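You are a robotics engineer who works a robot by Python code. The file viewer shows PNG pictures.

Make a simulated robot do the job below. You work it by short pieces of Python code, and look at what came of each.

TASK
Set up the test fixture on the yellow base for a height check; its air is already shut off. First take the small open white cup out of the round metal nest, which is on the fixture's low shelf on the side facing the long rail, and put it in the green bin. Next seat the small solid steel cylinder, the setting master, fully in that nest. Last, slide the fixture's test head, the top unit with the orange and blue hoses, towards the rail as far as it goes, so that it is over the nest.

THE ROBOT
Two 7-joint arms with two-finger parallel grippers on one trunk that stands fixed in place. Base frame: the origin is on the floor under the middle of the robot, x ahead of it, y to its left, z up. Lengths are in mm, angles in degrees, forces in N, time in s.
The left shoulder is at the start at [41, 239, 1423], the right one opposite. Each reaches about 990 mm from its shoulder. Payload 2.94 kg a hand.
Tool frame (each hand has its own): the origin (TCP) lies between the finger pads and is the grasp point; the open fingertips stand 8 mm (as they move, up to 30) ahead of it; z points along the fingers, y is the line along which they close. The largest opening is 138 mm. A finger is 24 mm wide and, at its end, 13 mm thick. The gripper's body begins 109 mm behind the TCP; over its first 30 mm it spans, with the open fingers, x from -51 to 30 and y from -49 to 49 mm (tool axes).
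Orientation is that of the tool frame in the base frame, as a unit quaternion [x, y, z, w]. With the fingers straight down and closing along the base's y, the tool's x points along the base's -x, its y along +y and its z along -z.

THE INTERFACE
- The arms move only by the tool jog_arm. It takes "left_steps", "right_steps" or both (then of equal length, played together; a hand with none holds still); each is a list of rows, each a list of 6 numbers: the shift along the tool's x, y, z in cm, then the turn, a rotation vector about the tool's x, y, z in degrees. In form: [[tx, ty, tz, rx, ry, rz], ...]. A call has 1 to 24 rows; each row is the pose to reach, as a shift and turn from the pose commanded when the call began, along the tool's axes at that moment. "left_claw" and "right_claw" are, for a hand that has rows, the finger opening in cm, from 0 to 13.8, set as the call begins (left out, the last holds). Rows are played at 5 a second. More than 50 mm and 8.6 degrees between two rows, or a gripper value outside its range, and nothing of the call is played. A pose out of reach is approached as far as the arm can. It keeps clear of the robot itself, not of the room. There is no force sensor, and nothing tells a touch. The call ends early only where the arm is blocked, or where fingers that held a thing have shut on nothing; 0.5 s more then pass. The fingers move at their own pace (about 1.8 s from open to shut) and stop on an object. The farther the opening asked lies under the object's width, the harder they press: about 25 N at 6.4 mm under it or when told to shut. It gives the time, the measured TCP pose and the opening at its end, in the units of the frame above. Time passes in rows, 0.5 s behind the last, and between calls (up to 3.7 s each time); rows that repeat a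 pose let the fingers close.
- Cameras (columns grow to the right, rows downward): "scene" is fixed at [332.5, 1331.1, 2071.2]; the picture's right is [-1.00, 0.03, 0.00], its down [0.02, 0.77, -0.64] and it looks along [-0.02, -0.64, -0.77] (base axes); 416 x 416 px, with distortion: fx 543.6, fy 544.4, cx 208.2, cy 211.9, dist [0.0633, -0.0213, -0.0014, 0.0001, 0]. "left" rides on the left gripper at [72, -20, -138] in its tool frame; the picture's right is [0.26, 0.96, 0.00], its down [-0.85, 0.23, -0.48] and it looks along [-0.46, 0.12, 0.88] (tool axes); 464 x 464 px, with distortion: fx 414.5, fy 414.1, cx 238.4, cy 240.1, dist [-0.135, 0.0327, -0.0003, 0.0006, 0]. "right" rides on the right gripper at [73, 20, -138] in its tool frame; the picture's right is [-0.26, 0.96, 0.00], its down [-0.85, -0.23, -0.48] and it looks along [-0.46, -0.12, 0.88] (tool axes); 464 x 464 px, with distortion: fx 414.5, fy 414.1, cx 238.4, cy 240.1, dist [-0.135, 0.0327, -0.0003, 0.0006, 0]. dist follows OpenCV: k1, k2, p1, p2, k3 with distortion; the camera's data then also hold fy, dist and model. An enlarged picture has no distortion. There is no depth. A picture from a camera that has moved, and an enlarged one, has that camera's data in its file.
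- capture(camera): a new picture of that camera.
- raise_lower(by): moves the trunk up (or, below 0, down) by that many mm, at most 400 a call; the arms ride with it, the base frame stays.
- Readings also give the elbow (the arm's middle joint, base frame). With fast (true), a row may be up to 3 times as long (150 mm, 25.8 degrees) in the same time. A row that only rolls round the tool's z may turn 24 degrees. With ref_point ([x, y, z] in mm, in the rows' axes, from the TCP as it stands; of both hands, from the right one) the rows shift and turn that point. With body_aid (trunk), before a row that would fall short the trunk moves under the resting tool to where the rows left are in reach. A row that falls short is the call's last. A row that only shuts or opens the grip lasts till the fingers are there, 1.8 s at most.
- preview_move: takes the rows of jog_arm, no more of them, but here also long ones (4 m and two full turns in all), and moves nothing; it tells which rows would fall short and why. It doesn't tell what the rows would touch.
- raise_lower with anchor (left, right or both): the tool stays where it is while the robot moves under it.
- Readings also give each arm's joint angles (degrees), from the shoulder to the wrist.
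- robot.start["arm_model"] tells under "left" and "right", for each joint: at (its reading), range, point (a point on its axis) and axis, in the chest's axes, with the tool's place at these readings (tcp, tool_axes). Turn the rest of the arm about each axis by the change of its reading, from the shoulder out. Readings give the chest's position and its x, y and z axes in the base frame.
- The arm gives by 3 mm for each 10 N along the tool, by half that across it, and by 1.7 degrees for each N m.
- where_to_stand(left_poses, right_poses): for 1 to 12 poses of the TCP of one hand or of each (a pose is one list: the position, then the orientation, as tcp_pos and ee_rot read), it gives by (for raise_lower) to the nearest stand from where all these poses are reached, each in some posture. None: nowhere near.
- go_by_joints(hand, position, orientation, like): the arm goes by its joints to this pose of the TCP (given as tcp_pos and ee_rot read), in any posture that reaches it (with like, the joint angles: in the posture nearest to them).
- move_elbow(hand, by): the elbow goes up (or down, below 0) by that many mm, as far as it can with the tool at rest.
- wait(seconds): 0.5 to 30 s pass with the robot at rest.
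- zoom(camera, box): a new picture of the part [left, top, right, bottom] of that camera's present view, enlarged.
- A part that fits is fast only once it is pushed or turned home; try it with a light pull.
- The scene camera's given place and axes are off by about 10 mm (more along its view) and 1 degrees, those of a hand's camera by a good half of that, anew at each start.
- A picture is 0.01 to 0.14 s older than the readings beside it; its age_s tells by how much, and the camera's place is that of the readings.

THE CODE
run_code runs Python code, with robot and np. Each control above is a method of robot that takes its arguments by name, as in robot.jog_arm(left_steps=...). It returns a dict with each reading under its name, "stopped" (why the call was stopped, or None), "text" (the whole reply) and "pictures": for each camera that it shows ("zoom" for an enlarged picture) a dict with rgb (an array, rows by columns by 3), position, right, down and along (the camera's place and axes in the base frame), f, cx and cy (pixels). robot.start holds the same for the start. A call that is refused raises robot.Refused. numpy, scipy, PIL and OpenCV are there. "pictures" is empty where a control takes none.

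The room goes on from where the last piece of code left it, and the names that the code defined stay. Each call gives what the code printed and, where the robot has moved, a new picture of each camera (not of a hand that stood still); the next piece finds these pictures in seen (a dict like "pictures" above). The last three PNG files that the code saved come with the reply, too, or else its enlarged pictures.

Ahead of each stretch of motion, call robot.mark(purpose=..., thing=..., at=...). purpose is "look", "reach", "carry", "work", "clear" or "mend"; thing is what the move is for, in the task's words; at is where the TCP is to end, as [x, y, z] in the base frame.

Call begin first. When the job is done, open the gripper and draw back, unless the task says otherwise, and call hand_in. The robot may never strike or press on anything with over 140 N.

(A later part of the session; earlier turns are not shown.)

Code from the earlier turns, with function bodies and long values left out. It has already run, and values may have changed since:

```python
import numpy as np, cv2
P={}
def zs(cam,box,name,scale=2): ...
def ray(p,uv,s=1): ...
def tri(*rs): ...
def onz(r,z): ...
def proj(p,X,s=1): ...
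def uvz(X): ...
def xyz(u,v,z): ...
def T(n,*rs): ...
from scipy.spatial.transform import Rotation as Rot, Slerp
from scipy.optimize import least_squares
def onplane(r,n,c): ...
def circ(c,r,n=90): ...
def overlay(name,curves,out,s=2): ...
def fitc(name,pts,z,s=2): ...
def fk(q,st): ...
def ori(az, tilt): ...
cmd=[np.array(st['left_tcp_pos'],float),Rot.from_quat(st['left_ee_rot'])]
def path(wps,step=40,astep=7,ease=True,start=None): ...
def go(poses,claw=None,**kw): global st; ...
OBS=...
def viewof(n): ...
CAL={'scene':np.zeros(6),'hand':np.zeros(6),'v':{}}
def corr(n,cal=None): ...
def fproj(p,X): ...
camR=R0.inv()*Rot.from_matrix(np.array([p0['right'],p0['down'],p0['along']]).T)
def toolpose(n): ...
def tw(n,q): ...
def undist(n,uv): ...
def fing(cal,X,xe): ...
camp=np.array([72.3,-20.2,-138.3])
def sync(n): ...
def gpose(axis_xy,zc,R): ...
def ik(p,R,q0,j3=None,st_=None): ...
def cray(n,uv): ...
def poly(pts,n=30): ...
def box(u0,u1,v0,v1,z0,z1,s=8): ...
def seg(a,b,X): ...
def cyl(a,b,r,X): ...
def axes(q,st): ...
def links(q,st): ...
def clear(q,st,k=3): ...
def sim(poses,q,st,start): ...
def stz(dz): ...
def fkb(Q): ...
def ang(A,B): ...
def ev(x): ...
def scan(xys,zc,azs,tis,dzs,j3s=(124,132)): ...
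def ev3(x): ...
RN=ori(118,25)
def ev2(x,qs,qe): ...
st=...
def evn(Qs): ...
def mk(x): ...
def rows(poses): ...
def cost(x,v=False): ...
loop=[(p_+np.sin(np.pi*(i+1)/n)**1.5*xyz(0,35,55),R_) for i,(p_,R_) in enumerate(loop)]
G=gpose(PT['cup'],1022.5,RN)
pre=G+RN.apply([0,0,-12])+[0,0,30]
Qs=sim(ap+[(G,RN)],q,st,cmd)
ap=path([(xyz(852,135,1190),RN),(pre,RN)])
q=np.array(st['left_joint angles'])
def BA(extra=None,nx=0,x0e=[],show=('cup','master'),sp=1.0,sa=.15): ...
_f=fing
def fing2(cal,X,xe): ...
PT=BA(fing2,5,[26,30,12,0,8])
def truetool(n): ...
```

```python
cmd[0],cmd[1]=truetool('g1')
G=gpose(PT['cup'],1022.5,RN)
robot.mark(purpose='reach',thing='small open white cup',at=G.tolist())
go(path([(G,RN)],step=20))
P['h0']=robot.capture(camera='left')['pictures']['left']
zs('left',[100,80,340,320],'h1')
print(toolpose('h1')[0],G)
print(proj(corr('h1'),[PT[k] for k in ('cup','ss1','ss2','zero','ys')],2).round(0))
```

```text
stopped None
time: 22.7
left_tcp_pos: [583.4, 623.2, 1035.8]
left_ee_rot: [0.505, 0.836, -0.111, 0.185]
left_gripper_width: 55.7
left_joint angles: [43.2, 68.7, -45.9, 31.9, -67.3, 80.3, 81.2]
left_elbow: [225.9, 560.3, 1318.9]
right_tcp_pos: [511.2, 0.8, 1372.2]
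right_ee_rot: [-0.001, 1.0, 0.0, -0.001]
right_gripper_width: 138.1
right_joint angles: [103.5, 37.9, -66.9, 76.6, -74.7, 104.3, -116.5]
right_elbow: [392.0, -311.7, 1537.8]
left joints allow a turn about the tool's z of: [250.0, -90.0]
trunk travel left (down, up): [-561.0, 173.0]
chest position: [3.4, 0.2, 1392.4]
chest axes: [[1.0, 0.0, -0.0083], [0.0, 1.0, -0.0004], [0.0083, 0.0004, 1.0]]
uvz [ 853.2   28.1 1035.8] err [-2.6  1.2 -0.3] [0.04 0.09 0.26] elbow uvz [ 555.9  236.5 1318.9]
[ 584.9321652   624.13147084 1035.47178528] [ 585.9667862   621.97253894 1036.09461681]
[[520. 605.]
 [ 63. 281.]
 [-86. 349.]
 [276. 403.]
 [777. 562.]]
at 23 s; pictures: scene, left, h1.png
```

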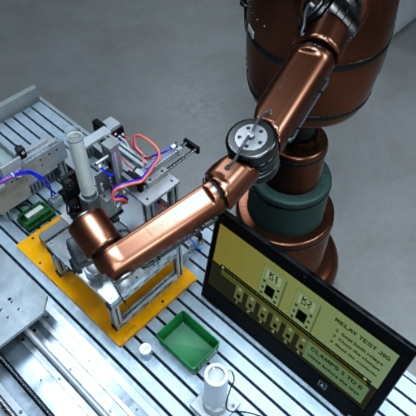

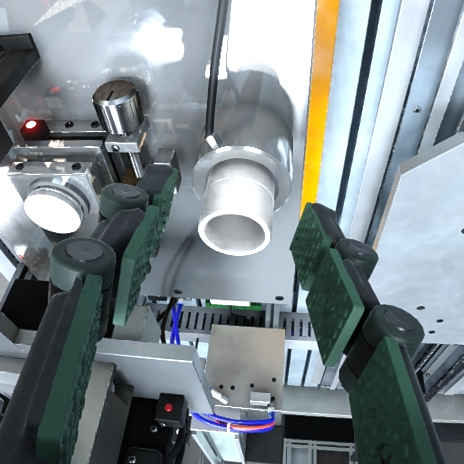

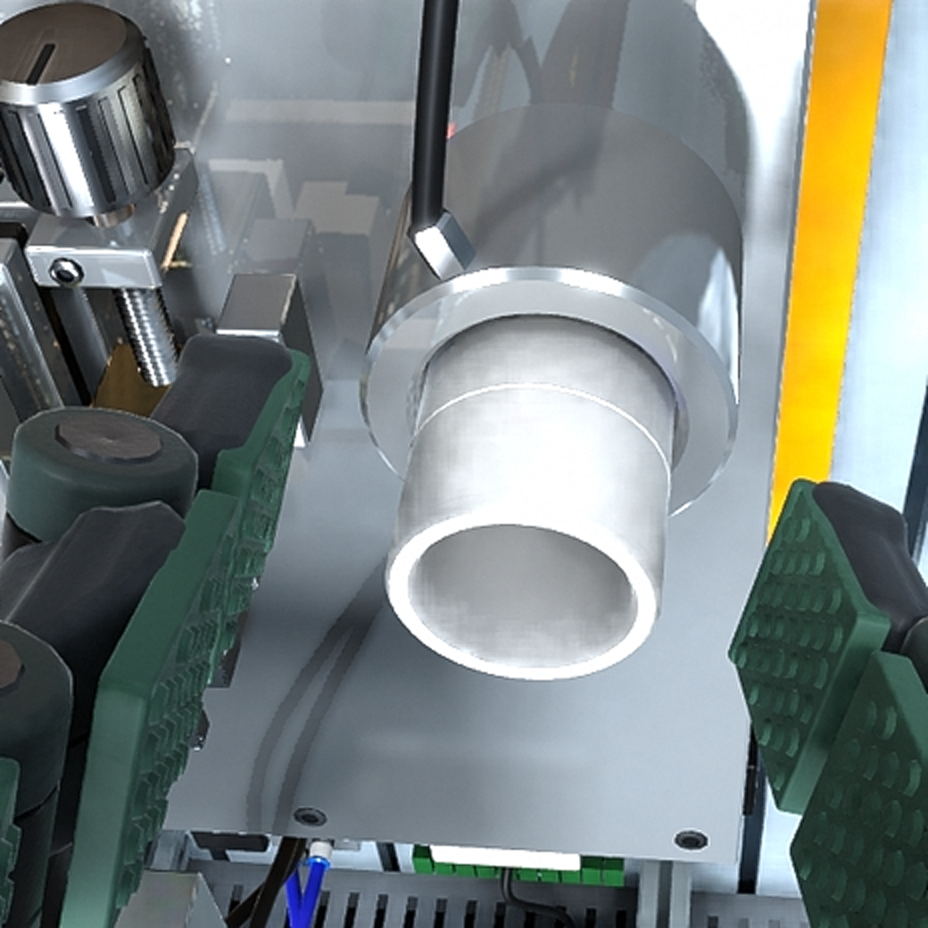

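```python
def pnp(n,obs,add=True):
    v=viewof(n)
    def f(d):
        c=corr(n,dict(CAL,v={v:d}))
        return np.r_[np.concatenate([(fproj(c,PT[k])+.5)*2-.5-uv for k,uv in obs.items()]),d/[1.2,1.2,1.2,.15,.15,.15]]
    s=least_squares(f,np.zeros(6));CAL['v'][v]=s.x;print('pnp',s.x.round(2),s.fun[:-6].round(1))
    if add:
        for k,uv in obs.items(): OBS[k].append((n,*uv))
    return truetool(n)
t,R=pnp('h1',dict(cup=(523,591),ss1=(65,272),sh3=(310,817),sh4=(691,840)))
print(t,'cup axis in tool',R.inv().apply(np.r_[PT['cup'][:2],1022.5]-t))
cmd[0],cmd[1]=t,R
robot.mark(purpose='reach',thing='small open white cup',at=G.tolist())
go([(G,RN)]*3,claw=24)
zs('left',[100,80,340,320],'i1')
if 25<st['left_gripper_width']<32:
    robot.mark(purpose='carry',thing='small open white cup',at=gpose(xyz(786,255,0),858,ori(155,25)).tolist())
    q=np.array(st['left_joint angles'])
    RB=ori(158,25);Bp=gpose(xyz(790,252,0),858,RB)
    car=path([(G+[0,0,32],RN)],step=16,ease=False)
    car+=path([(G+xyz(0,45,55),RN),(xyz(835,190,1075),ori(138,25)),(Bp+xyz(5,0,85),RB)],start=car[-1],step=38)
    for qq in sim(car+[(Bp+[0,0,40],RB),(Bp,RB)],q,st,cmd): print(qq.round(0),clear(qq,st,2))
```

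```text
pnp [-0.11  1.78  0.24  0.15 -0.08  0.16] [-0.1  1.2  0.3 -0.9  0.3  0.2 -0.5 -0.7]
[ 585.4440039   623.20601157 1036.44924512] cup axis in tool [-1.11071499 -0.1305469  15.88180325]
stopped None
time: 23.4
left_tcp_pos: [584.0, 623.1, 1035.2]
left_ee_rot: [0.5, 0.837, -0.115, 0.188]
left_gripper_width: 29.1
left_joint angles: [43.2, 68.5, -45.8, 31.5, -66.9, 80.4, 81.4]
left_elbow: [225.2, 562.3, 1314.6]
right_tcp_pos: [511.1, 0.8, 1372.2]
right_ee_rot: [-0.001, 1.0, 0.0, -0.001]
right_gripper_width: 138.1
right_joint angles: [103.5, 37.9, -66.9, 76.6, -74.7, 104.3, -116.5]
right_elbow: [392.0, -311.7, 1537.8]
left joints allow a turn about the tool's z of: [250.0, -90.0]
trunk travel left (down, up): [-561.0, 173.0]
chest position: [3.3, 0.3, 1392.4]
chest axes: [[1.0, 0.0, -0.0082], [0.0, 1.0, -0.0004], [0.0082, 0.0004, 1.0]]
uvz [ 853.5   27.6 1035.2] err [-2.   1.1 -0.9] [ 0.13 -0.47 -0.32] elbow uvz [ 556.8  238.4 1314.6]
[ 44.  70. -46.  33. -67.  81.  83.] [(32, 'flange', 'headf'), (34, 'flange', 'hose')]
[ 45.  71. -46.  34. -68.  82.  84.] [(31, 'flange', 'hose'), (32, 'flange', 'headf')]
[ 44.  73. -45.  35. -67.  83.  83.] [(32, 'flange', 'hose'), (41, 'flange', 'headf')]
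[ 41.  76. -44.  36. -65.  84.  82.] [(41, 'flange', 'hose'), (64, 'flange', 'headf')]
[ 33.  81. -41.  41. -61.  80.  86.] [(61, 'flange', 'hose'), (68, 'flange', 'plate')]
[ 25.  85. -38.  46. -56.  76.  89.] [(80, 'flange', 'plate'), (84, 'flange', 'posts')]
[ 15.  88. -35.  51. -51.  70.  93.] [(94, 'flange', 'plate'), (99, 'flange', 'posts')]
[  5.  91. -32.  56. -46.  64.  95.] [(105, 'flange', 'plate'), (109, 'flange', 'posts')]
[ -3.  92. -30.  60. -42.  57.  97.] [(120, 'flange', 'posts'), (121, 'flange', 'plate')]
[ -9.  91. -29.  62. -40.  50.  98.] [(100, 'flange', 'col'), (104, 'cam', 'col')]
[-11.  89. -29.  63. -39.  46. 100.] [(76, 'flange', 'col'), (82, 'fore', 'mon')]
[-12.  88. -29.  63. -40.  44. 101.] [(65, 'flange', 'col'), (68, 'fore', 'mon')]
[ -8.  82. -32.  59. -42.  43.  99.] [(30, 'fore', 'mon'), (47, 'flange', 'col')]
[ -5.  77. -34.  53. -43.  44.  96.] [(-2, 'fore', 'mon'), (39, 'flange', 'col')]
at 23 s; pictures: scene, left, i1.png
```

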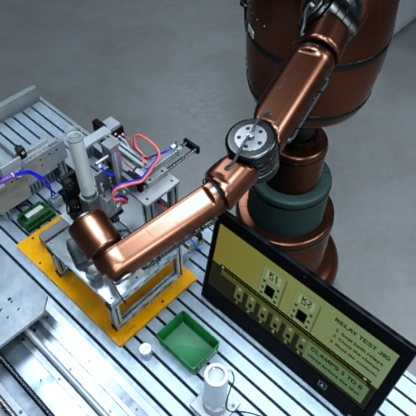

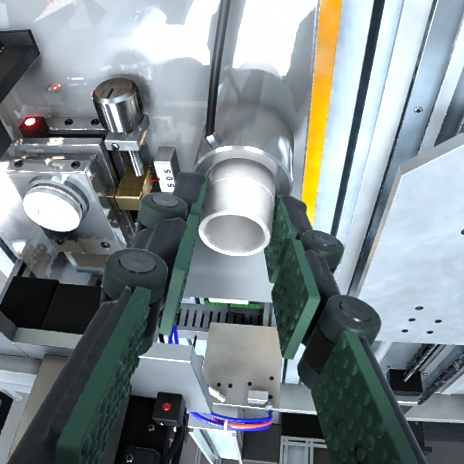

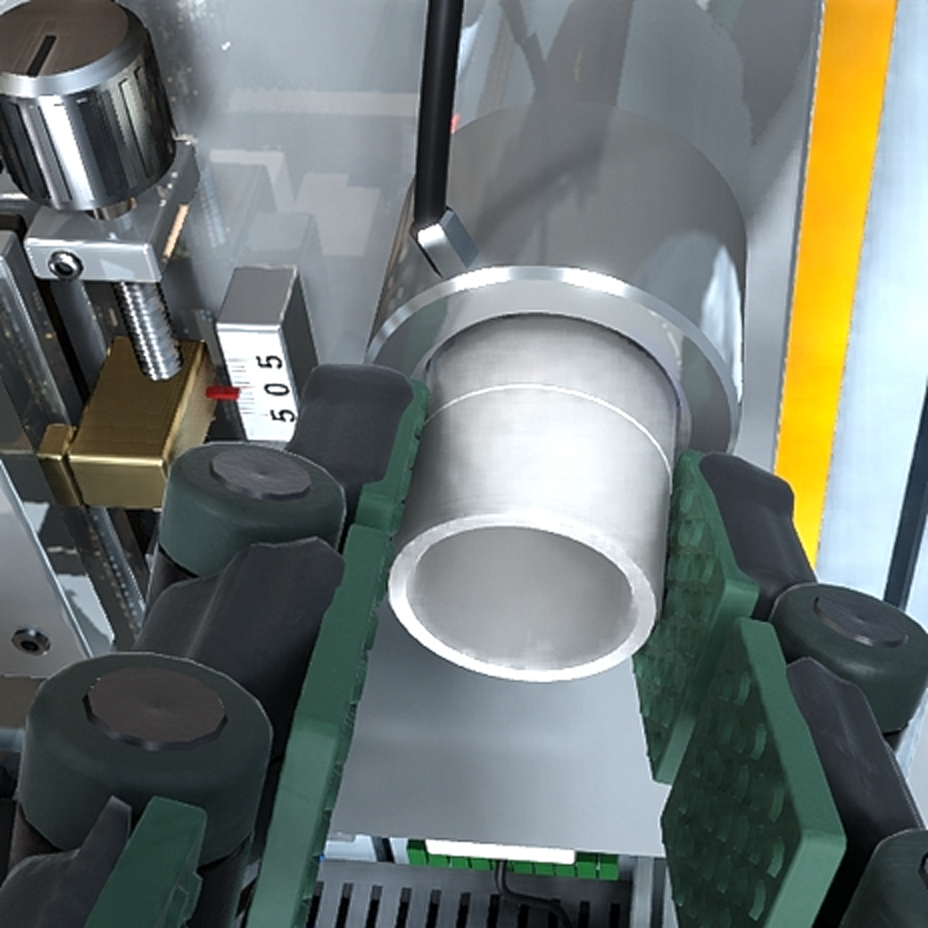

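```python
T('col top',cray('s3',(167,671)),cray('l3',(722,505)))
T('mon corner',cray('s3',(180,117)),cray('l1',(372,305)))
T('bin c1',cray('m1',(640,70)),cray('l1',(758,327)))
T('bin c2',cray('s3',(92,657)),cray('l3',(446,395)))
for n,uv in dict(a=(139,170),b=(237,80),c=(377,197),d=(279,305)).items(): print(n,uvz(onz(ray(corr('z3'),uv),865)))
print('mon top edge',[uvz(onz(cray('s3',p),1130)) for p in ((186,113),(830,580),(175,122),(822,598))])
print('mon top edge L',[uvz(onz(cray('l1',p),1130)) for p in ((388,319),(925,62))])
for u,v in ((790,245),(800,235),(800,250)):
  for az in (130,140,150):
    for ti in (18,22,25):
        R=ori(az,ti);p=gpose(xyz(u,v,0),858,R)
        print(u,v,az,ti,[(round(r[0][3]),clear(r[0],st,1)) for r in (ik(p,R,q,j) for j in (-36,-80))])
for az in (185,200):
    for ti in (22,25):
        R=ori(az,ti);p=gpose(PT['master'],855,R)
        print(az,ti,[(r[0].round(),clear(r[0],st,1)) for r in (ik(p,R,q,j) for j in (-36,-80))])
```

```text
col top [306.5 885.9 994.9] uvz [843.2 409.7 994.9] [0.7, 0.7]
mon corner [ 289.5  551.3 1130.9] uvz [ 594.5  185.1 1130.9] [0.7, 0.7]
bin c1 [444.5 730.2 867.2] uvz [830.6 202.  867.2] [0.8, 0.8]
bin c2 [356.1 819.3 865.6] uvz [831.1 327.5 865.6] [0.4, 0.4]
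a [829.2 200.9 865. ]
b [739.6 200.  865. ]
c [737.  324.6 865. ]
d [831.6 330.  865. ]
mon top edge [array([ 588.7,  185.9, 1130. ]), array([ 590. ,  679.8, 1130. ]), array([ 599.7,  185.9, 1130. ]), array([ 602.7,  682.1, 1130. ])]
mon top edge L [array([ 601.5,  185.2, 1130. ]), array([ 603.8,  354.9, 1130. ])]
790 245 130 18 [(38, [(13, 'cam', 'col')]), (44, [(13, 'cam', 'col')])]
790 245 130 22 [(34, [(9, 'cam', 'col')]), (41, [(9, 'cam', 'col')])]
790 245 130 25 [(31, [(6, 'cam', 'col')]), (38, [(6, 'cam', 'col')])]
790 245 140 18 [(44, [(23, 'fore', 'mon')]), (51, [(36, 'cam', 'col')])]
790 245 140 22 [(42, [(13, 'fore', 'mon')]), (49, [(34, 'cam', 'col')])]
790 245 140 25 [(40, [(5, 'fore', 'mon')]), (48, [(26, 'flange', 'col')])]
790 245 150 18 [(50, [(22, 'fore', 'mon')]), (56, [(47, 'fore', 'mon')])]
790 245 150 22 [(49, [(11, 'fore', 'mon')]), (57, [(35, 'fore', 'mon')])]
790 245 150 25 [(48, [(2, 'fore', 'mon')]), (57, [(26, 'fore', 'mon')])]
800 235 130 18 [(35, [(11, 'cam', 'col')]), (41, [(11, 'cam', 'col')])]
800 235 130 22 [(31, [(4, 'cam', 'col')]), (38, [(4, 'cam', 'col')])]
800 235 130 25 [(27, [(0, 'cam', 'col')]), (34, [(0, 'cam', 'col')])]
800 235 140 18 [(41, [(24, 'fore', 'mon')]), (48, [(31, 'cam', 'col')])]
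800 235 140 22 [(39, [(14, 'fore', 'mon')]), (46, [(28, 'cam', 'col')])]
800 235 140 25 [(37, [(6, 'fore', 'mon')]), (45, [(26, 'cam', 'col')])]
800 235 150 18 [(47, [(24, 'fore', 'mon')]), (53, [(52, 'fore', 'mon')])]
800 235 150 22 [(46, [(13, 'fore', 'mon')]), (54, [(40, 'fore', 'mon')])]
800 235 150 25 [(46, [(4, 'fore', 'mon')]), (54, [(31, 'fore', 'mon')])]
800 250 130 18 [(33, [(2, 'cam', 'col')]), (39, [(2, 'cam', 'col')])]
800 250 130 22 [(28, [(-1, 'cam', 'col')]), (35, [(-1, 'cam', 'col')])]
800 250 130 25 [(23, [(-3, 'cam', 'col')]), (31, [(-3, 'cam', 'col')])]
800 250 140 18 [(40, [(23, 'fore', 'mon')]), (46, [(25, 'cam', 'col')])]
800 250 140 22 [(37, [(13, 'fore', 'mon')]), (45, [(23, 'cam', 'col')])]
800 250 140 25 [(35, [(5, 'fore', 'mon')]), (43, [(17, 'flange', 'col')])]
800 250 150 18 [(46, [(23, 'fore', 'mon')]), (52, [(41, 'flange', 'col')])]
800 250 150 22 [(45, [(12, 'fore', 'mon')]), (52, [(32, 'flange', 'col')])]
800 250 150 25 [(44, [(3, 'fore', 'mon')]), (52, [(26, 'flange', 'col')])]
185 22 [(array([ 12.,  71., -36.,  44., -69.,  42., 138.]), [(21, 'fore', 'mon')]), (array([ 27.,  79., -80.,  49., -29.,  29., 126.]), [(54, 'fore', 'mon')])]
185 25 [(array([  9.,  71., -36.,  46., -64.,  38., 136.]), [(14, 'fore', 'mon')]), (array([ 25.,  80., -80.,  53., -22.,  25., 119.]), [(43, 'fore', 'mon')])]
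200 22 [(array([ 12.,  72., -36.,  49., -81.,  39., 165.]), [(30, 'fore', 'mon')]), (array([ 29.,  80., -80.,  53., -45.,  25., 155.]), [(62, 'fore', 'mon')])]
200 25 [(array([  9.,  73., -36.,  52., -79.,  34., 165.]), [(24, 'fore', 'mon')]), (array([ 27.,  81., -80.,  56., -41.,  19., 152.]), [(52, 'fore', 'mon')])]
at 23 s; pictures: none, as the robot has not moved
```

```python
RB=ori(148,22);Bp=gpose(xyz(790,243,0),859,RB)
robot.mark(purpose='carry',thing='small open white cup',at=Bp.tolist())
car=[(G+[0,0,z],RN) for z in (5,15,30)]
car+=path([(G+xyz(0,35,55),RN),(xyz(830,180,1070),ori(136,24)),(Bp+xyz(3,0,80),RB)],start=car[-1],step=38)
go(car);q=np.array(st['left_joint angles'])
print(ik(*car[-1],q,-75)[0],fk(ik(*car[-1],q,-75)[0],st)[2][3])
zs('left',[0,0,464,464],'j1')
zs('left',[170,120,310,260],'j2')
zs('scene',[72,246,114,288],'c2')
```

```text
stopped None
time: 26.7
left_tcp_pos: [382.6, 733.4, 952.2]
left_ee_rot: [0.27, 0.943, -0.056, 0.186]
left_gripper_width: 29.1
left_joint angles: [-5.0, 86.3, -31.7, 59.1, -45.3, 51.8, 95.3]
left_elbow: [33.9, 622.6, 1349.7]
right_tcp_pos: [511.1, 0.9, 1372.2]
right_ee_rot: [-0.001, 1.0, 0.0, -0.001]
right_gripper_width: 138.1
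right_joint angles: [103.7, 37.9, -66.8, 76.4, -74.6, 104.5, -116.6]
right_elbow: [392.0, -313.4, 1535.9]
left joints allow a turn about the tool's z of: [270.0, -80.0]
trunk travel left (down, up): [-561.0, 173.0]
chest position: [3.5, 0.9, 1389.1]
chest axes: [[1.0, 0.0001, -0.0084], [-0.0001, 1.0, -0.0005], [0.0084, 0.0005, 1.0]]
uvz [789.1 248.1 952.2] err [-1.5 -2.1 -0.7] [ 0.28 -0.4  -0.1 ] elbow uvz [ 464.2  416.3 1349.7]
[ 18.76376145  95.10781493 -74.99928087  64.71269321 -17.91115914
  42.53790075  82.41798999] [  72.87811412  622.24191356 1400.42507648]
at 27 s; pictures: scene, left, j1.png, j2.png, c2.png
```

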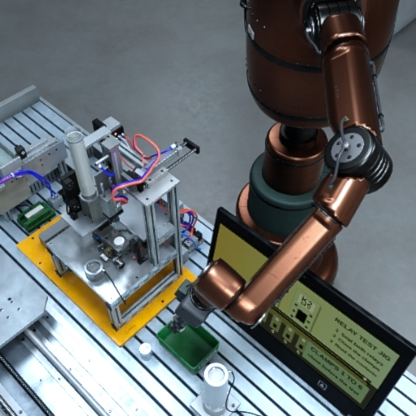

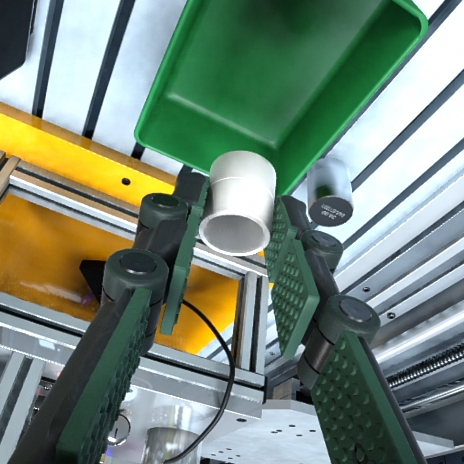

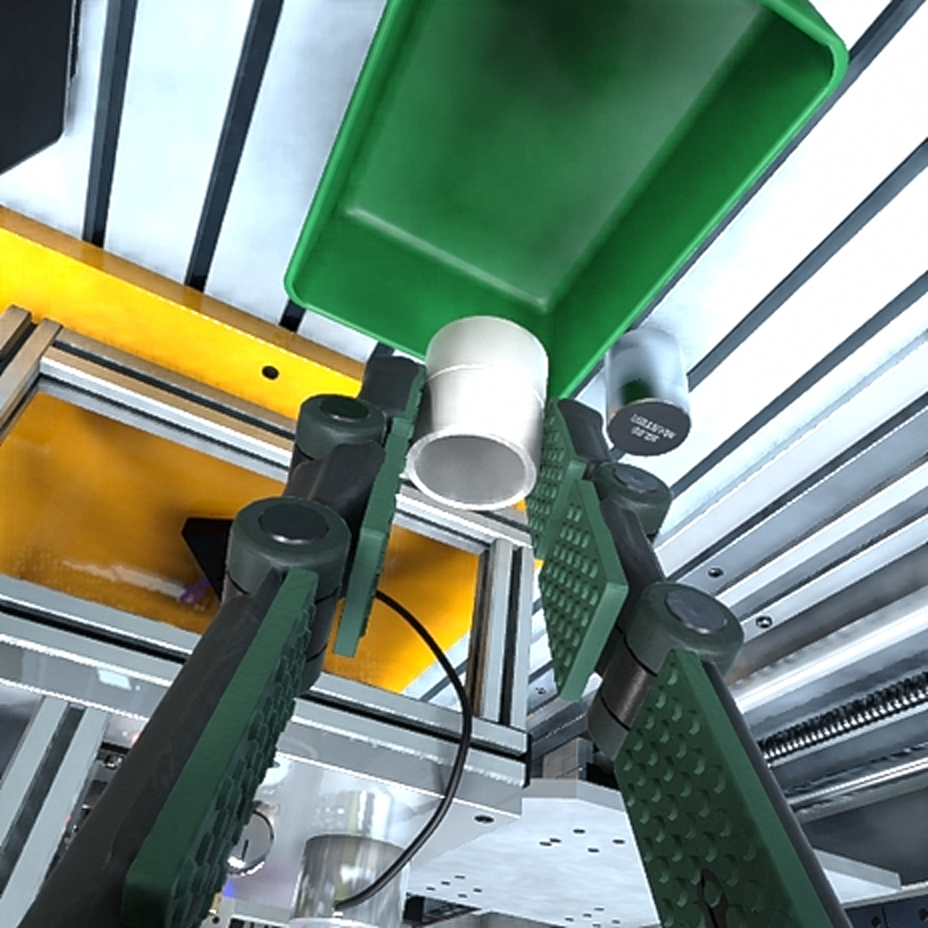

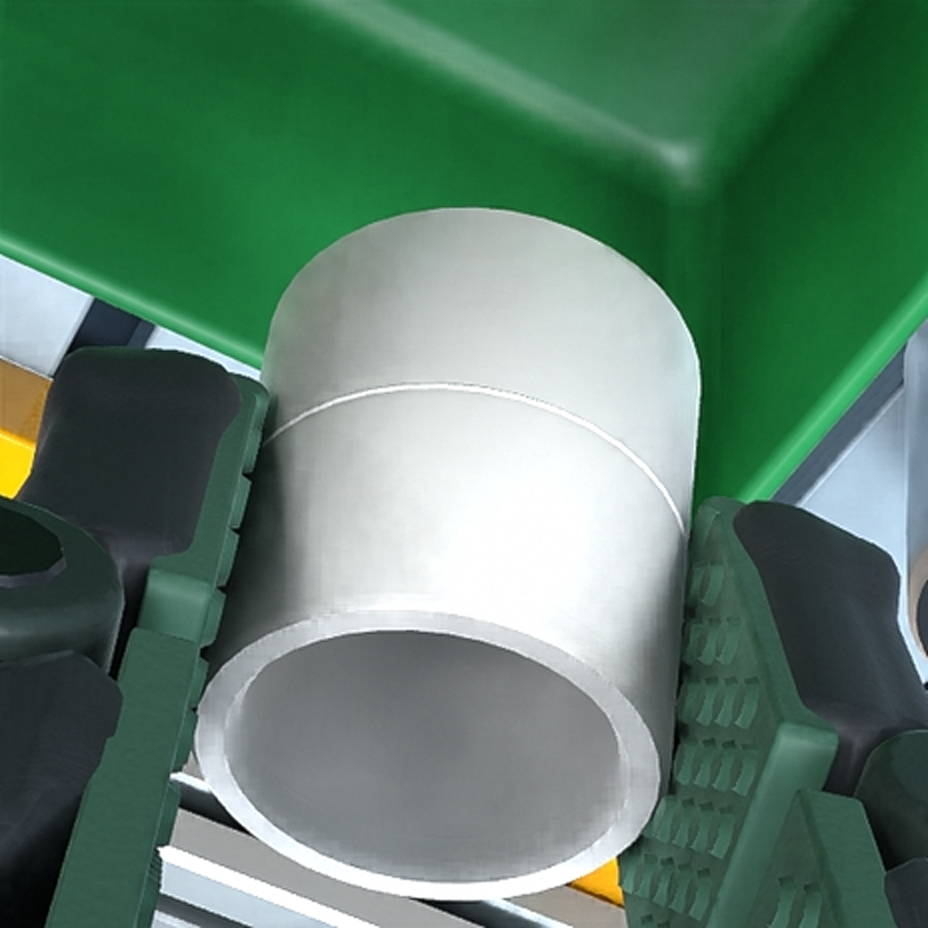

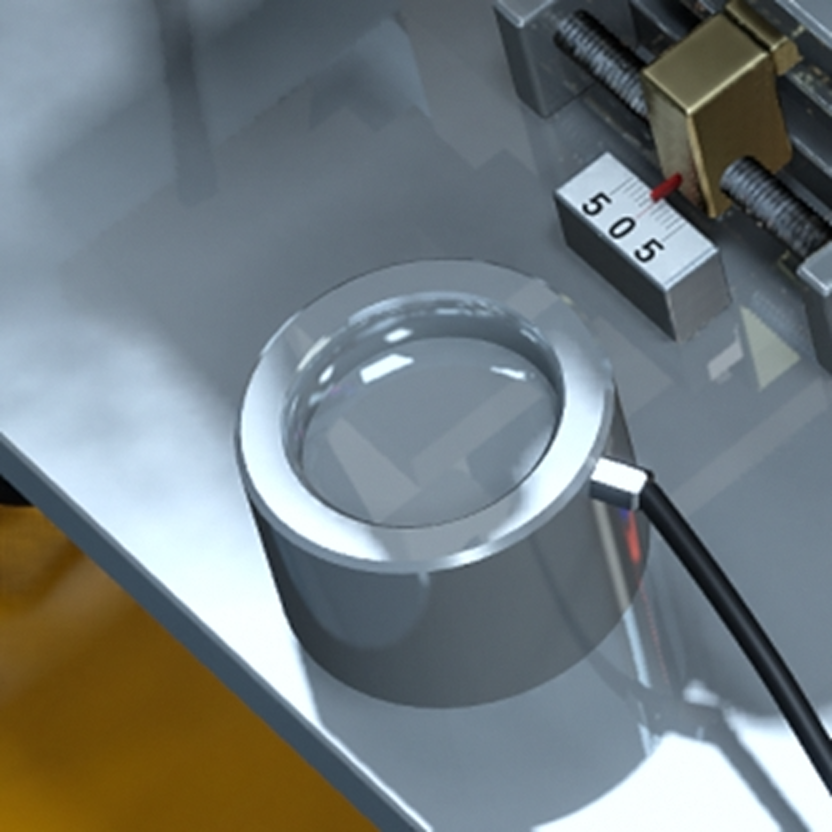

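```python
ti,Ri=pnp('i1',dict(ss1=(65,264),zero=(277,389),cup=(523,592)),add=False)
P['j2c']=corr('j2');tj,Rj=truetool('j2')
# express j2 camera at the grasp pose
p=dict(P['j2c']);D=Ri*Rj.inv()
p['position']=ti+D.apply(p['position']-tj)
for k in ('right','down','along'): p[k]=D.apply(p[k])
P['tmp']=p
print('top',fitc('tmp',[(194,735),(400,610),(660,790),(450,900)],1025.5))
for z in (986,989,992,995): print(z,fitc('tmp',[(272,322),(330,245),(470,207),(610,250),(695,350)],z))
P['c2c']=corr('c2')
for z in (998,1000): print('rim',z,fitc('c2c',[(281,425),(400,527),(565,395),(440,293),(330,330),(520,490)],z),fitc('c2c',[(236,430),(410,573),(616,390),(445,258)],z))
for z in (989,991,993): print('floor',z,fitc('c2c',[(301,450),(340,380),(455,337),(530,362),(558,405)],z))
zs('left',[285,150,375,240],'j3')
zs('left',[80,130,200,250],'j4')
```

```text
pnp [-0.39  0.14  0.24  0.05  0.07  0.16] [ 0.1 -0.3  0.6 -0.3 -0.6  0.6]
top (array([590.16, 614.9 ,  14.59]), np.float64(0.04))
986 (array([593.  , 611.1 ,  15.68]), np.float64(0.15))
989 (array([591.25, 613.44,  15.35]), np.float64(0.14))
992 (array([589.5 , 615.78,  15.01]), np.float64(0.14))
995 (array([587.76, 618.12,  14.68]), np.float64(0.14))
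rim 998 (array([589.21, 615.83,  16.96]), np.float64(0.37)) (array([588.84, 616.46,  22.56]), np.float64(0.0))
rim 1000 (array([588.74, 617.17,  16.93]), np.float64(0.37)) (array([588.37, 617.8 ,  22.52]), np.float64(0.0))
floor 989 (array([589.75, 614.93,  15.65]), np.float64(0.14))
floor 991 (array([589.28, 616.26,  15.62]), np.float64(0.13))
floor 993 (array([588.81, 617.6 ,  15.59]), np.float64(0.13))
at 27 s; pictures: j3.png, j4.png
```

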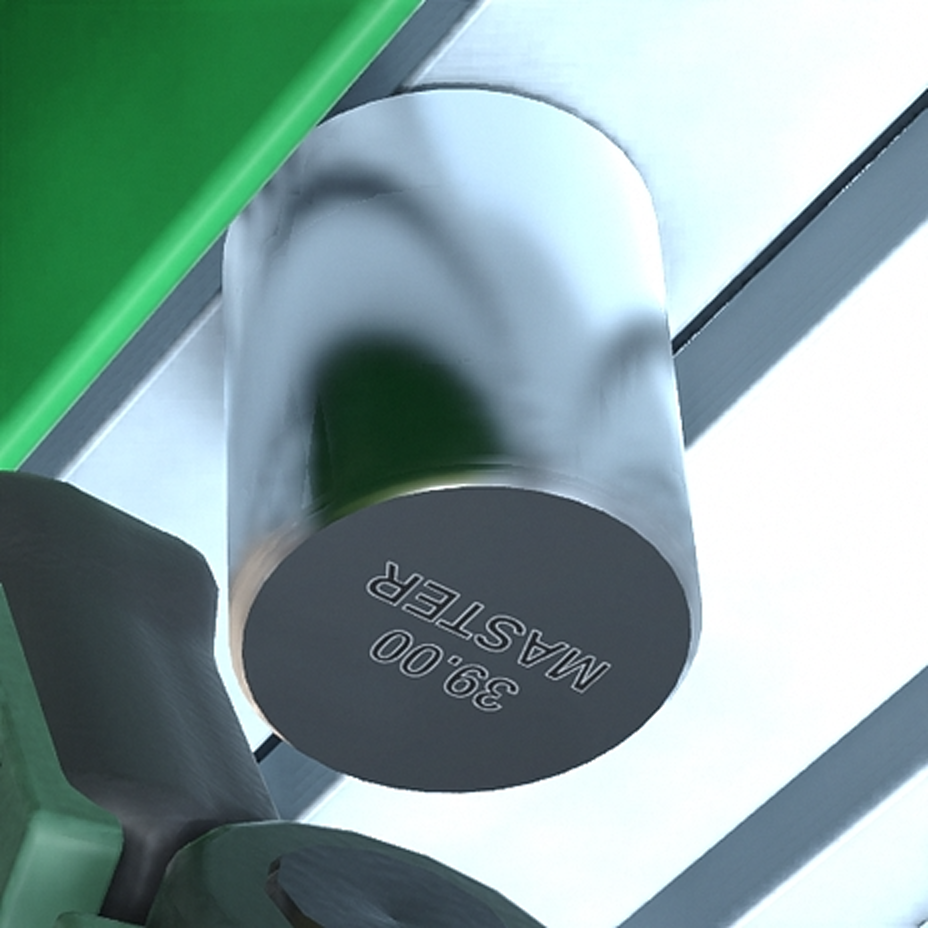

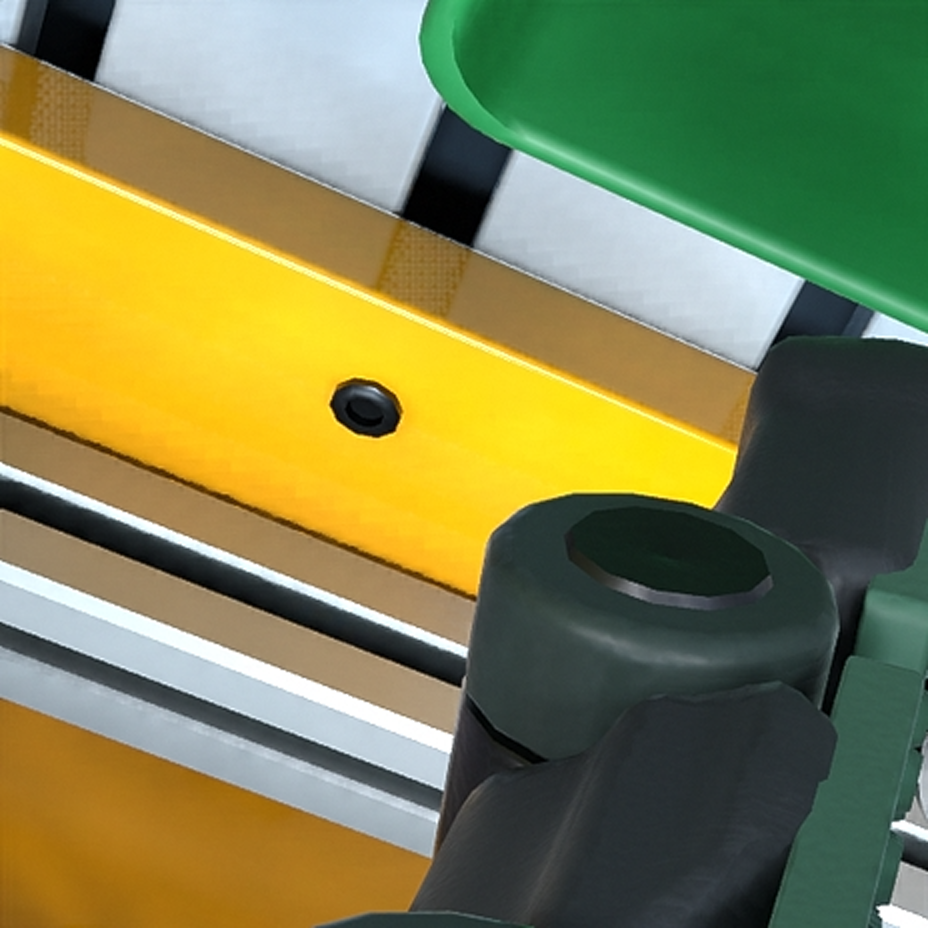

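```python
OBS['master'].append(('j3',466,636));OBS['ys2']=[('j4',366,408),('s2',814,260)];OBS['sh2'].append(('j1',484,819))
PT=BA(fing2,5,[26,30,12,0,8],show=('cup','master','ys2','O'))
print(truetool('j1')[0],cmd[0],np.degrees((cmd[1].inv()*truetool('j1')[1]).as_rotvec()))
T('bin b',cray('j1',(285,290)),ray(corr('z3'),(237,79)))
T('bin d',cray('j1',(848,55)),cray('l3',(446,395)))
T('floor a',cray('j1',(545,306)),cray('l3',(199,444)))
T('floor b',cray('j1',(348,212)),ray(corr('z3'),(240,123)))
print(fitc(corr('j3'),[(243,655),(480,487),(690,620),(460,792)],PT['master'][2]))
for z in (817,820): print(z,fitc(corr('j3'),[(330,120),(450,89),(580,120),(650,190)],z))
```

```text
rms 0.75 max 6.8 scene [ -1.4    2.63 -16.39  -0.33  -0.14  -0.25] hand [ 0.52 -0.26  2.18  0.2   0.46  0.26] sd [0.44 0.62 1.16 0.12 0.13 0.11] xe [29.25 33.2  12.07  1.15  7.84]
[-0.18 -0.22  0.25 -0.01  0.07  0.03]
[-0.58 -0.79 -0.54 -0.04 -0.02  0.05]
[ 0.09  0.14  0.1  -0.03  0.   -0.02]
[ 0.77 -0.12  0.16 -0.04 -0.02 -0.03]
[ 0.72  0.13 -0.2  -0.03  0.14 -0.05]
[-0.88 -0.13  0.15  0.02 -0.13  0.  ]
[-0.05  1.14  0.23  0.07 -0.05  0.08]
[ 0.14 -0.12 -0.33  0.    0.   -0.09]
cup [ 589.2  616.1 1024.6] [ 852.3   19.  1024.6] [0.9 0.9 1.2]
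master [471.2 760.5 857.7] [870.9 204.5 857.7] [1.  0.9 1.4]
ys2 [435.8 617.4 831.3] [744.7 128.4 831.3] [1.1 1.3 1.8]
O [524.  703.7 831.7] [868.1 127.  831.7] [1.1 1.1 1.7]
[384.59681728 733.19483327 951.79836353] [384.14346353 735.54029406 952.90775782] [ 0.21306158 -0.3539075  -0.22239216]
bin b [381.4 664.6 865.9] uvz [739.6 200.3 865.9] [0.0, 0.0]
bin d [356.4 819.3 865.8] uvz [831.3 327.3 865.8] [0.2, 0.2]
floor a [434.  730.4 825.8] uvz [823.4 209.6 825.8] [0.0, 0.0]
floor b [380.6 677.5 828.6] uvz [748.2 209.9 828.6] [0.0, 0.0]
(array([472.07, 760.23,  14.17]), np.float64(0.03))
817 (array([474.41, 760.  ,  15.42]), np.float64(0.07))
820 (array([471.84, 760.25,  15.23]), np.float64(0.07))
at 27 s; pictures: none, as the robot has not moved
```

```python
Bp=gpose(xyz(785.5,243,0),856,RB)
robot.mark(purpose='carry',thing='small open white cup',at=Bp.tolist())
st=robot.move_elbow(hand='left',by=52);print(st['stopped'],st['text']);q=np.array(st['left_joint angles'])
cmd[0],cmd[1]=truetool('j1')
P['k0']=robot.capture(camera='left')['pictures']['left'];print(toolpose('k0')[0],cmd[0])
dn=path([(Bp,RB)],step=22)
Qs=sim(dn,q,st,cmd);mc=min(clear(qq,st,2) for qq in Qs);print(mc,Qs[-1].round(0))
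if mc[0][0]>22 and np.linalg.norm(toolpose('k0')[0]-cmd[0])<3.5:
    go(dn);q=np.array(st['left_joint angles']);print(clear(q,st))
    zs('left',[0,0,464,464],'k1')
    zs('scene',[130,250,280,400],'k2')
```

```text
None time: 28.3
left_tcp_pos: [382.5, 733.2, 952.4]
left_ee_rot: [0.27, 0.943, -0.056, 0.186]
left_gripper_width: 29.1
left_joint angles: [13.3, 94.3, -67.6, 64.2, -20.8, 43.4, 83.9]
left_elbow: [64.8, 620.1, 1395.3]
right_tcp_pos: [511.2, 1.0, 1372.1]
right_ee_rot: [-0.001, 1.0, 0.0, -0.001]
right_gripper_width: 138.1
right_joint angles: [103.5, 37.9, -66.9, 76.5, -74.7, 104.4, -116.5]
right_elbow: [392.0, -313.4, 1535.9]
trunk travel left (down, up): [-561.0, 173.0]
chest position: [3.2, 1.1, 1390.8]
chest axes: [[1.0, 0.0001, -0.0084], [-0.0001, 1.0, -0.0004], [0.0084, 0.0004, 1.0]]
[384.37468637 732.43191306 951.15470482] [384.59681728 733.19483327 951.79836353]
[(30, 'fore', 'mon'), (43, 'flange', 'col')] [ 13.  84. -69.  55. -21.  41.  80.]
stopped None
time: 29.9
left_tcp_pos: [374.9, 733.4, 870.6]
left_ee_rot: [0.27, 0.944, -0.054, 0.181]
left_gripper_width: 29.1
left_joint angles: [12.8, 83.8, -68.8, 54.5, -20.8, 42.0, 79.7]
left_elbow: [75.0, 614.2, 1326.0]
right_tcp_pos: [511.3, 0.9, 1372.2]
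right_ee_rot: [0.0, 1.0, 0.0, -0.001]
right_gripper_width: 138.1
right_joint angles: [103.5, 37.9, -66.9, 76.5, -74.6, 104.4, -116.5]
right_elbow: [392.0, -313.4, 1535.9]
left joints allow a turn about the tool's z of: [260.0, -130.0]
trunk travel left (down, up): [-561.0, 173.0]
chest position: [3.3, 1.2, 1390.8]
chest axes: [[1.0, 0.0, -0.0084], [0.0, 1.0, -0.0005], [0.0084, 0.0005, 1.0]]
uvz [783.7 253.5 870.6] err [-3.9  3.2  0.7] [ 0.21  0.22 -0.12] elbow uvz [ 487.3  381.3 1326. ]
[(31, 'fore', 'mon'), (40, 'flange', 'col'), (58, 'cam', 'col')]
at 30 s; pictures: scene, left, k1.png, k2.png
```

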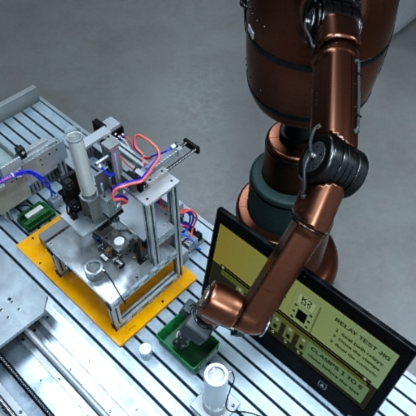

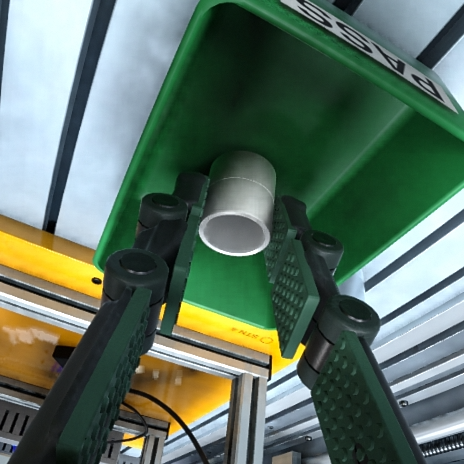

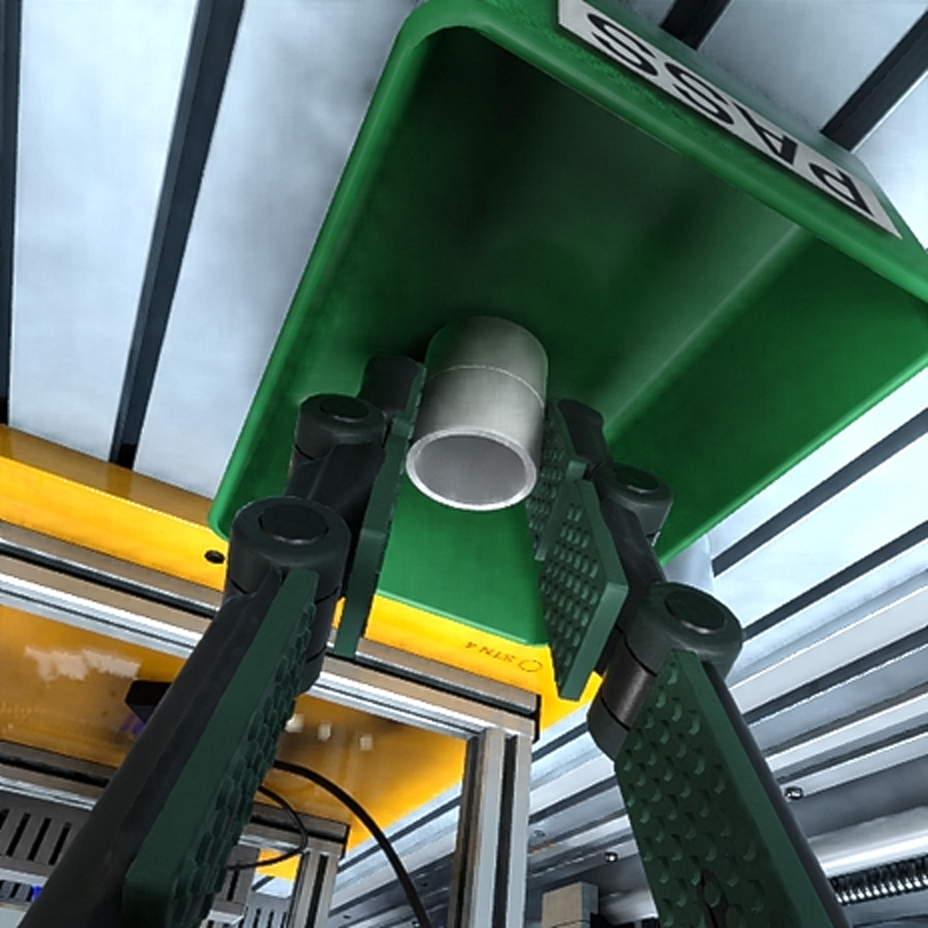

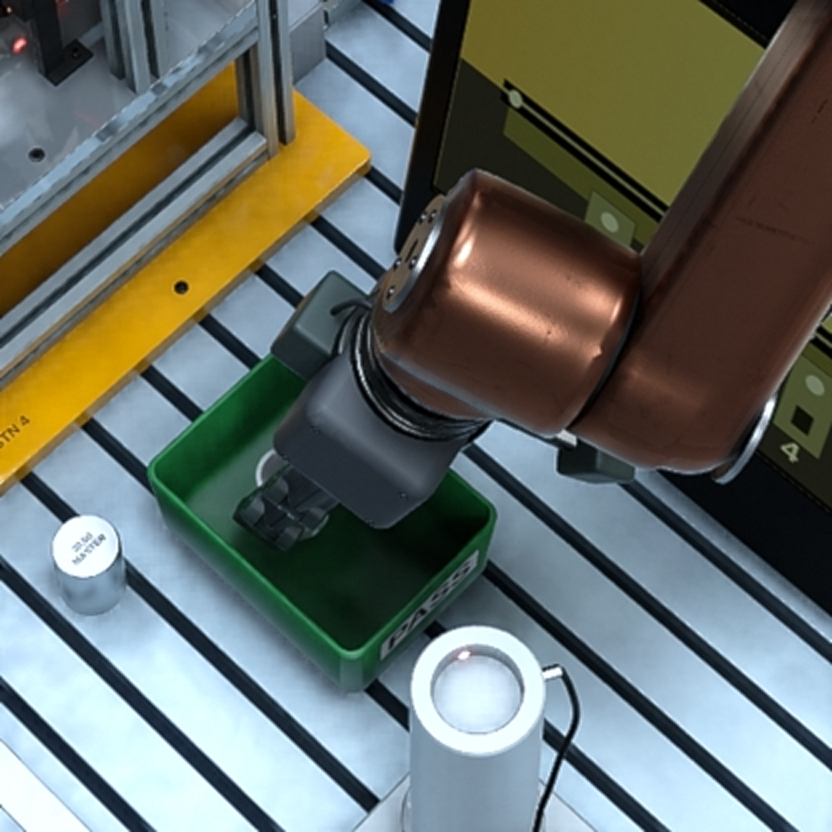

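```python
t,R=pnp('k1',dict(ys2=(215,557),O=(529,665)));print(t)
cmd[0],cmd[1]=t,R
robot.mark(purpose='clear',thing='small open white cup',at=(t+[0,0,50]).tolist())
go([(t+[0,0,-1.0],R)]*2,claw=40)
RM=ori(195,24);MC=np.array([471.9,760.3,858.]);GM=gpose(MC,852,RM)
up=[(t+[0,0,z],R) for z in (10,30)]
up+=path([(t+xyz(12,-4,56),ori(155,22)),(GM+[0,0,52],RM)],start=up[-1],step=30,astep=7.5)
Qs=sim(up+[(GM,RM)],q,st,cmd);print(min(clear(qq,st,2) for qq in Qs),Qs[-1].round(0))
robot.mark(purpose='reach',thing='small solid steel cylinder, the setting master',at=GM.tolist())
go(up);q=np.array(st['left_joint angles'])
zs('left',[0,0,464,464],'n1')
zs('left',[170,70,320,220],'n2')
zs('scene',[130,280,250,400],'n3')
print(proj(corr('n1'),[PT[k] for k in ('master','O','ys2')],2))
```

```text
pnp [-0.05 -0.37 -0.55  0.    0.    0.05] [-0.2 -0.5  0.2  0.4]
[376.3623963  733.61724045 870.27848405]
stopped None
time: 30.6
left_tcp_pos: [375.9, 732.5, 868.5]
left_ee_rot: [0.271, 0.944, -0.054, 0.18]
left_gripper_width: 39.5
left_joint angles: [12.9, 83.6, -68.8, 54.3, -20.9, 42.1, 79.7]
left_elbow: [77.3, 613.7, 1324.7]
right_tcp_pos: [511.1, 0.9, 1372.2]
right_ee_rot: [-0.001, 1.0, 0.0, -0.001]
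right_gripper_width: 138.1
right_joint angles: [103.5, 37.9, -66.9, 76.5, -74.6, 104.4, -116.5]
right_elbow: [392.0, -313.4, 1535.9]
left joints allow a turn about the tool's z of: [260.0, -130.0]
trunk travel left (down, up): [-561.0, 173.0]
chest position: [3.1, 1.1, 1390.8]
chest axes: [[1.0, 0.0, -0.0083], [0.0, 1.0, -0.0005], [0.0083, 0.0005, 1.0]]
uvz [783.8 252.2 868.5] err [-0.5 -1.1 -0.8] [0.06 0.01 0.08] elbow uvz [ 488.6  379.3 1324.7]
[(38, 'fore', 'mon'), (42, 'flange', 'col')] [ 29.  81. -85.  55. -30.  21. 139.]
stopped None
time: 33.2
left_tcp_pos: [465.4, 758.0, 917.7]
left_ee_rot: [-0.127, 0.97, 0.028, 0.208]
left_gripper_width: 39.5
left_joint angles: [33.9, 88.3, -87.8, 62.9, -34.4, 21.3, 144.5]
left_elbow: [119.6, 611.4, 1374.8]
right_tcp_pos: [511.3, 0.8, 1372.2]
right_ee_rot: [-0.001, 1.0, 0.0, -0.001]
right_gripper_width: 138.1
right_joint angles: [103.6, 37.9, -66.9, 76.5, -74.7, 104.4, -116.5]
right_elbow: [392.0, -313.4, 1535.9]
left joints allow a turn about the tool's z of: [330.0, -110.0]
trunk travel left (down, up): [-561.0, 173.0]
chest position: [3.3, 1.1, 1390.8]
chest axes: [[1.0, 0.0, -0.0084], [0.0, 1.0, -0.0004], [0.0084, 0.0004, 1.0]]
uvz [865.1 206.9 917.7] err [-0.6 -0.7 -0. ] [-0.05 -0.22  0.09] elbow uvz [ 516.9  347.8 1374.8]
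[[ 496.73232151  329.7295952 ]
 [ 259.65456017  305.63620284]
 [ -51.05507203 -213.78438309]]
at 33 s; pictures: scene, left, n1.png, n2.png, n3.png
```

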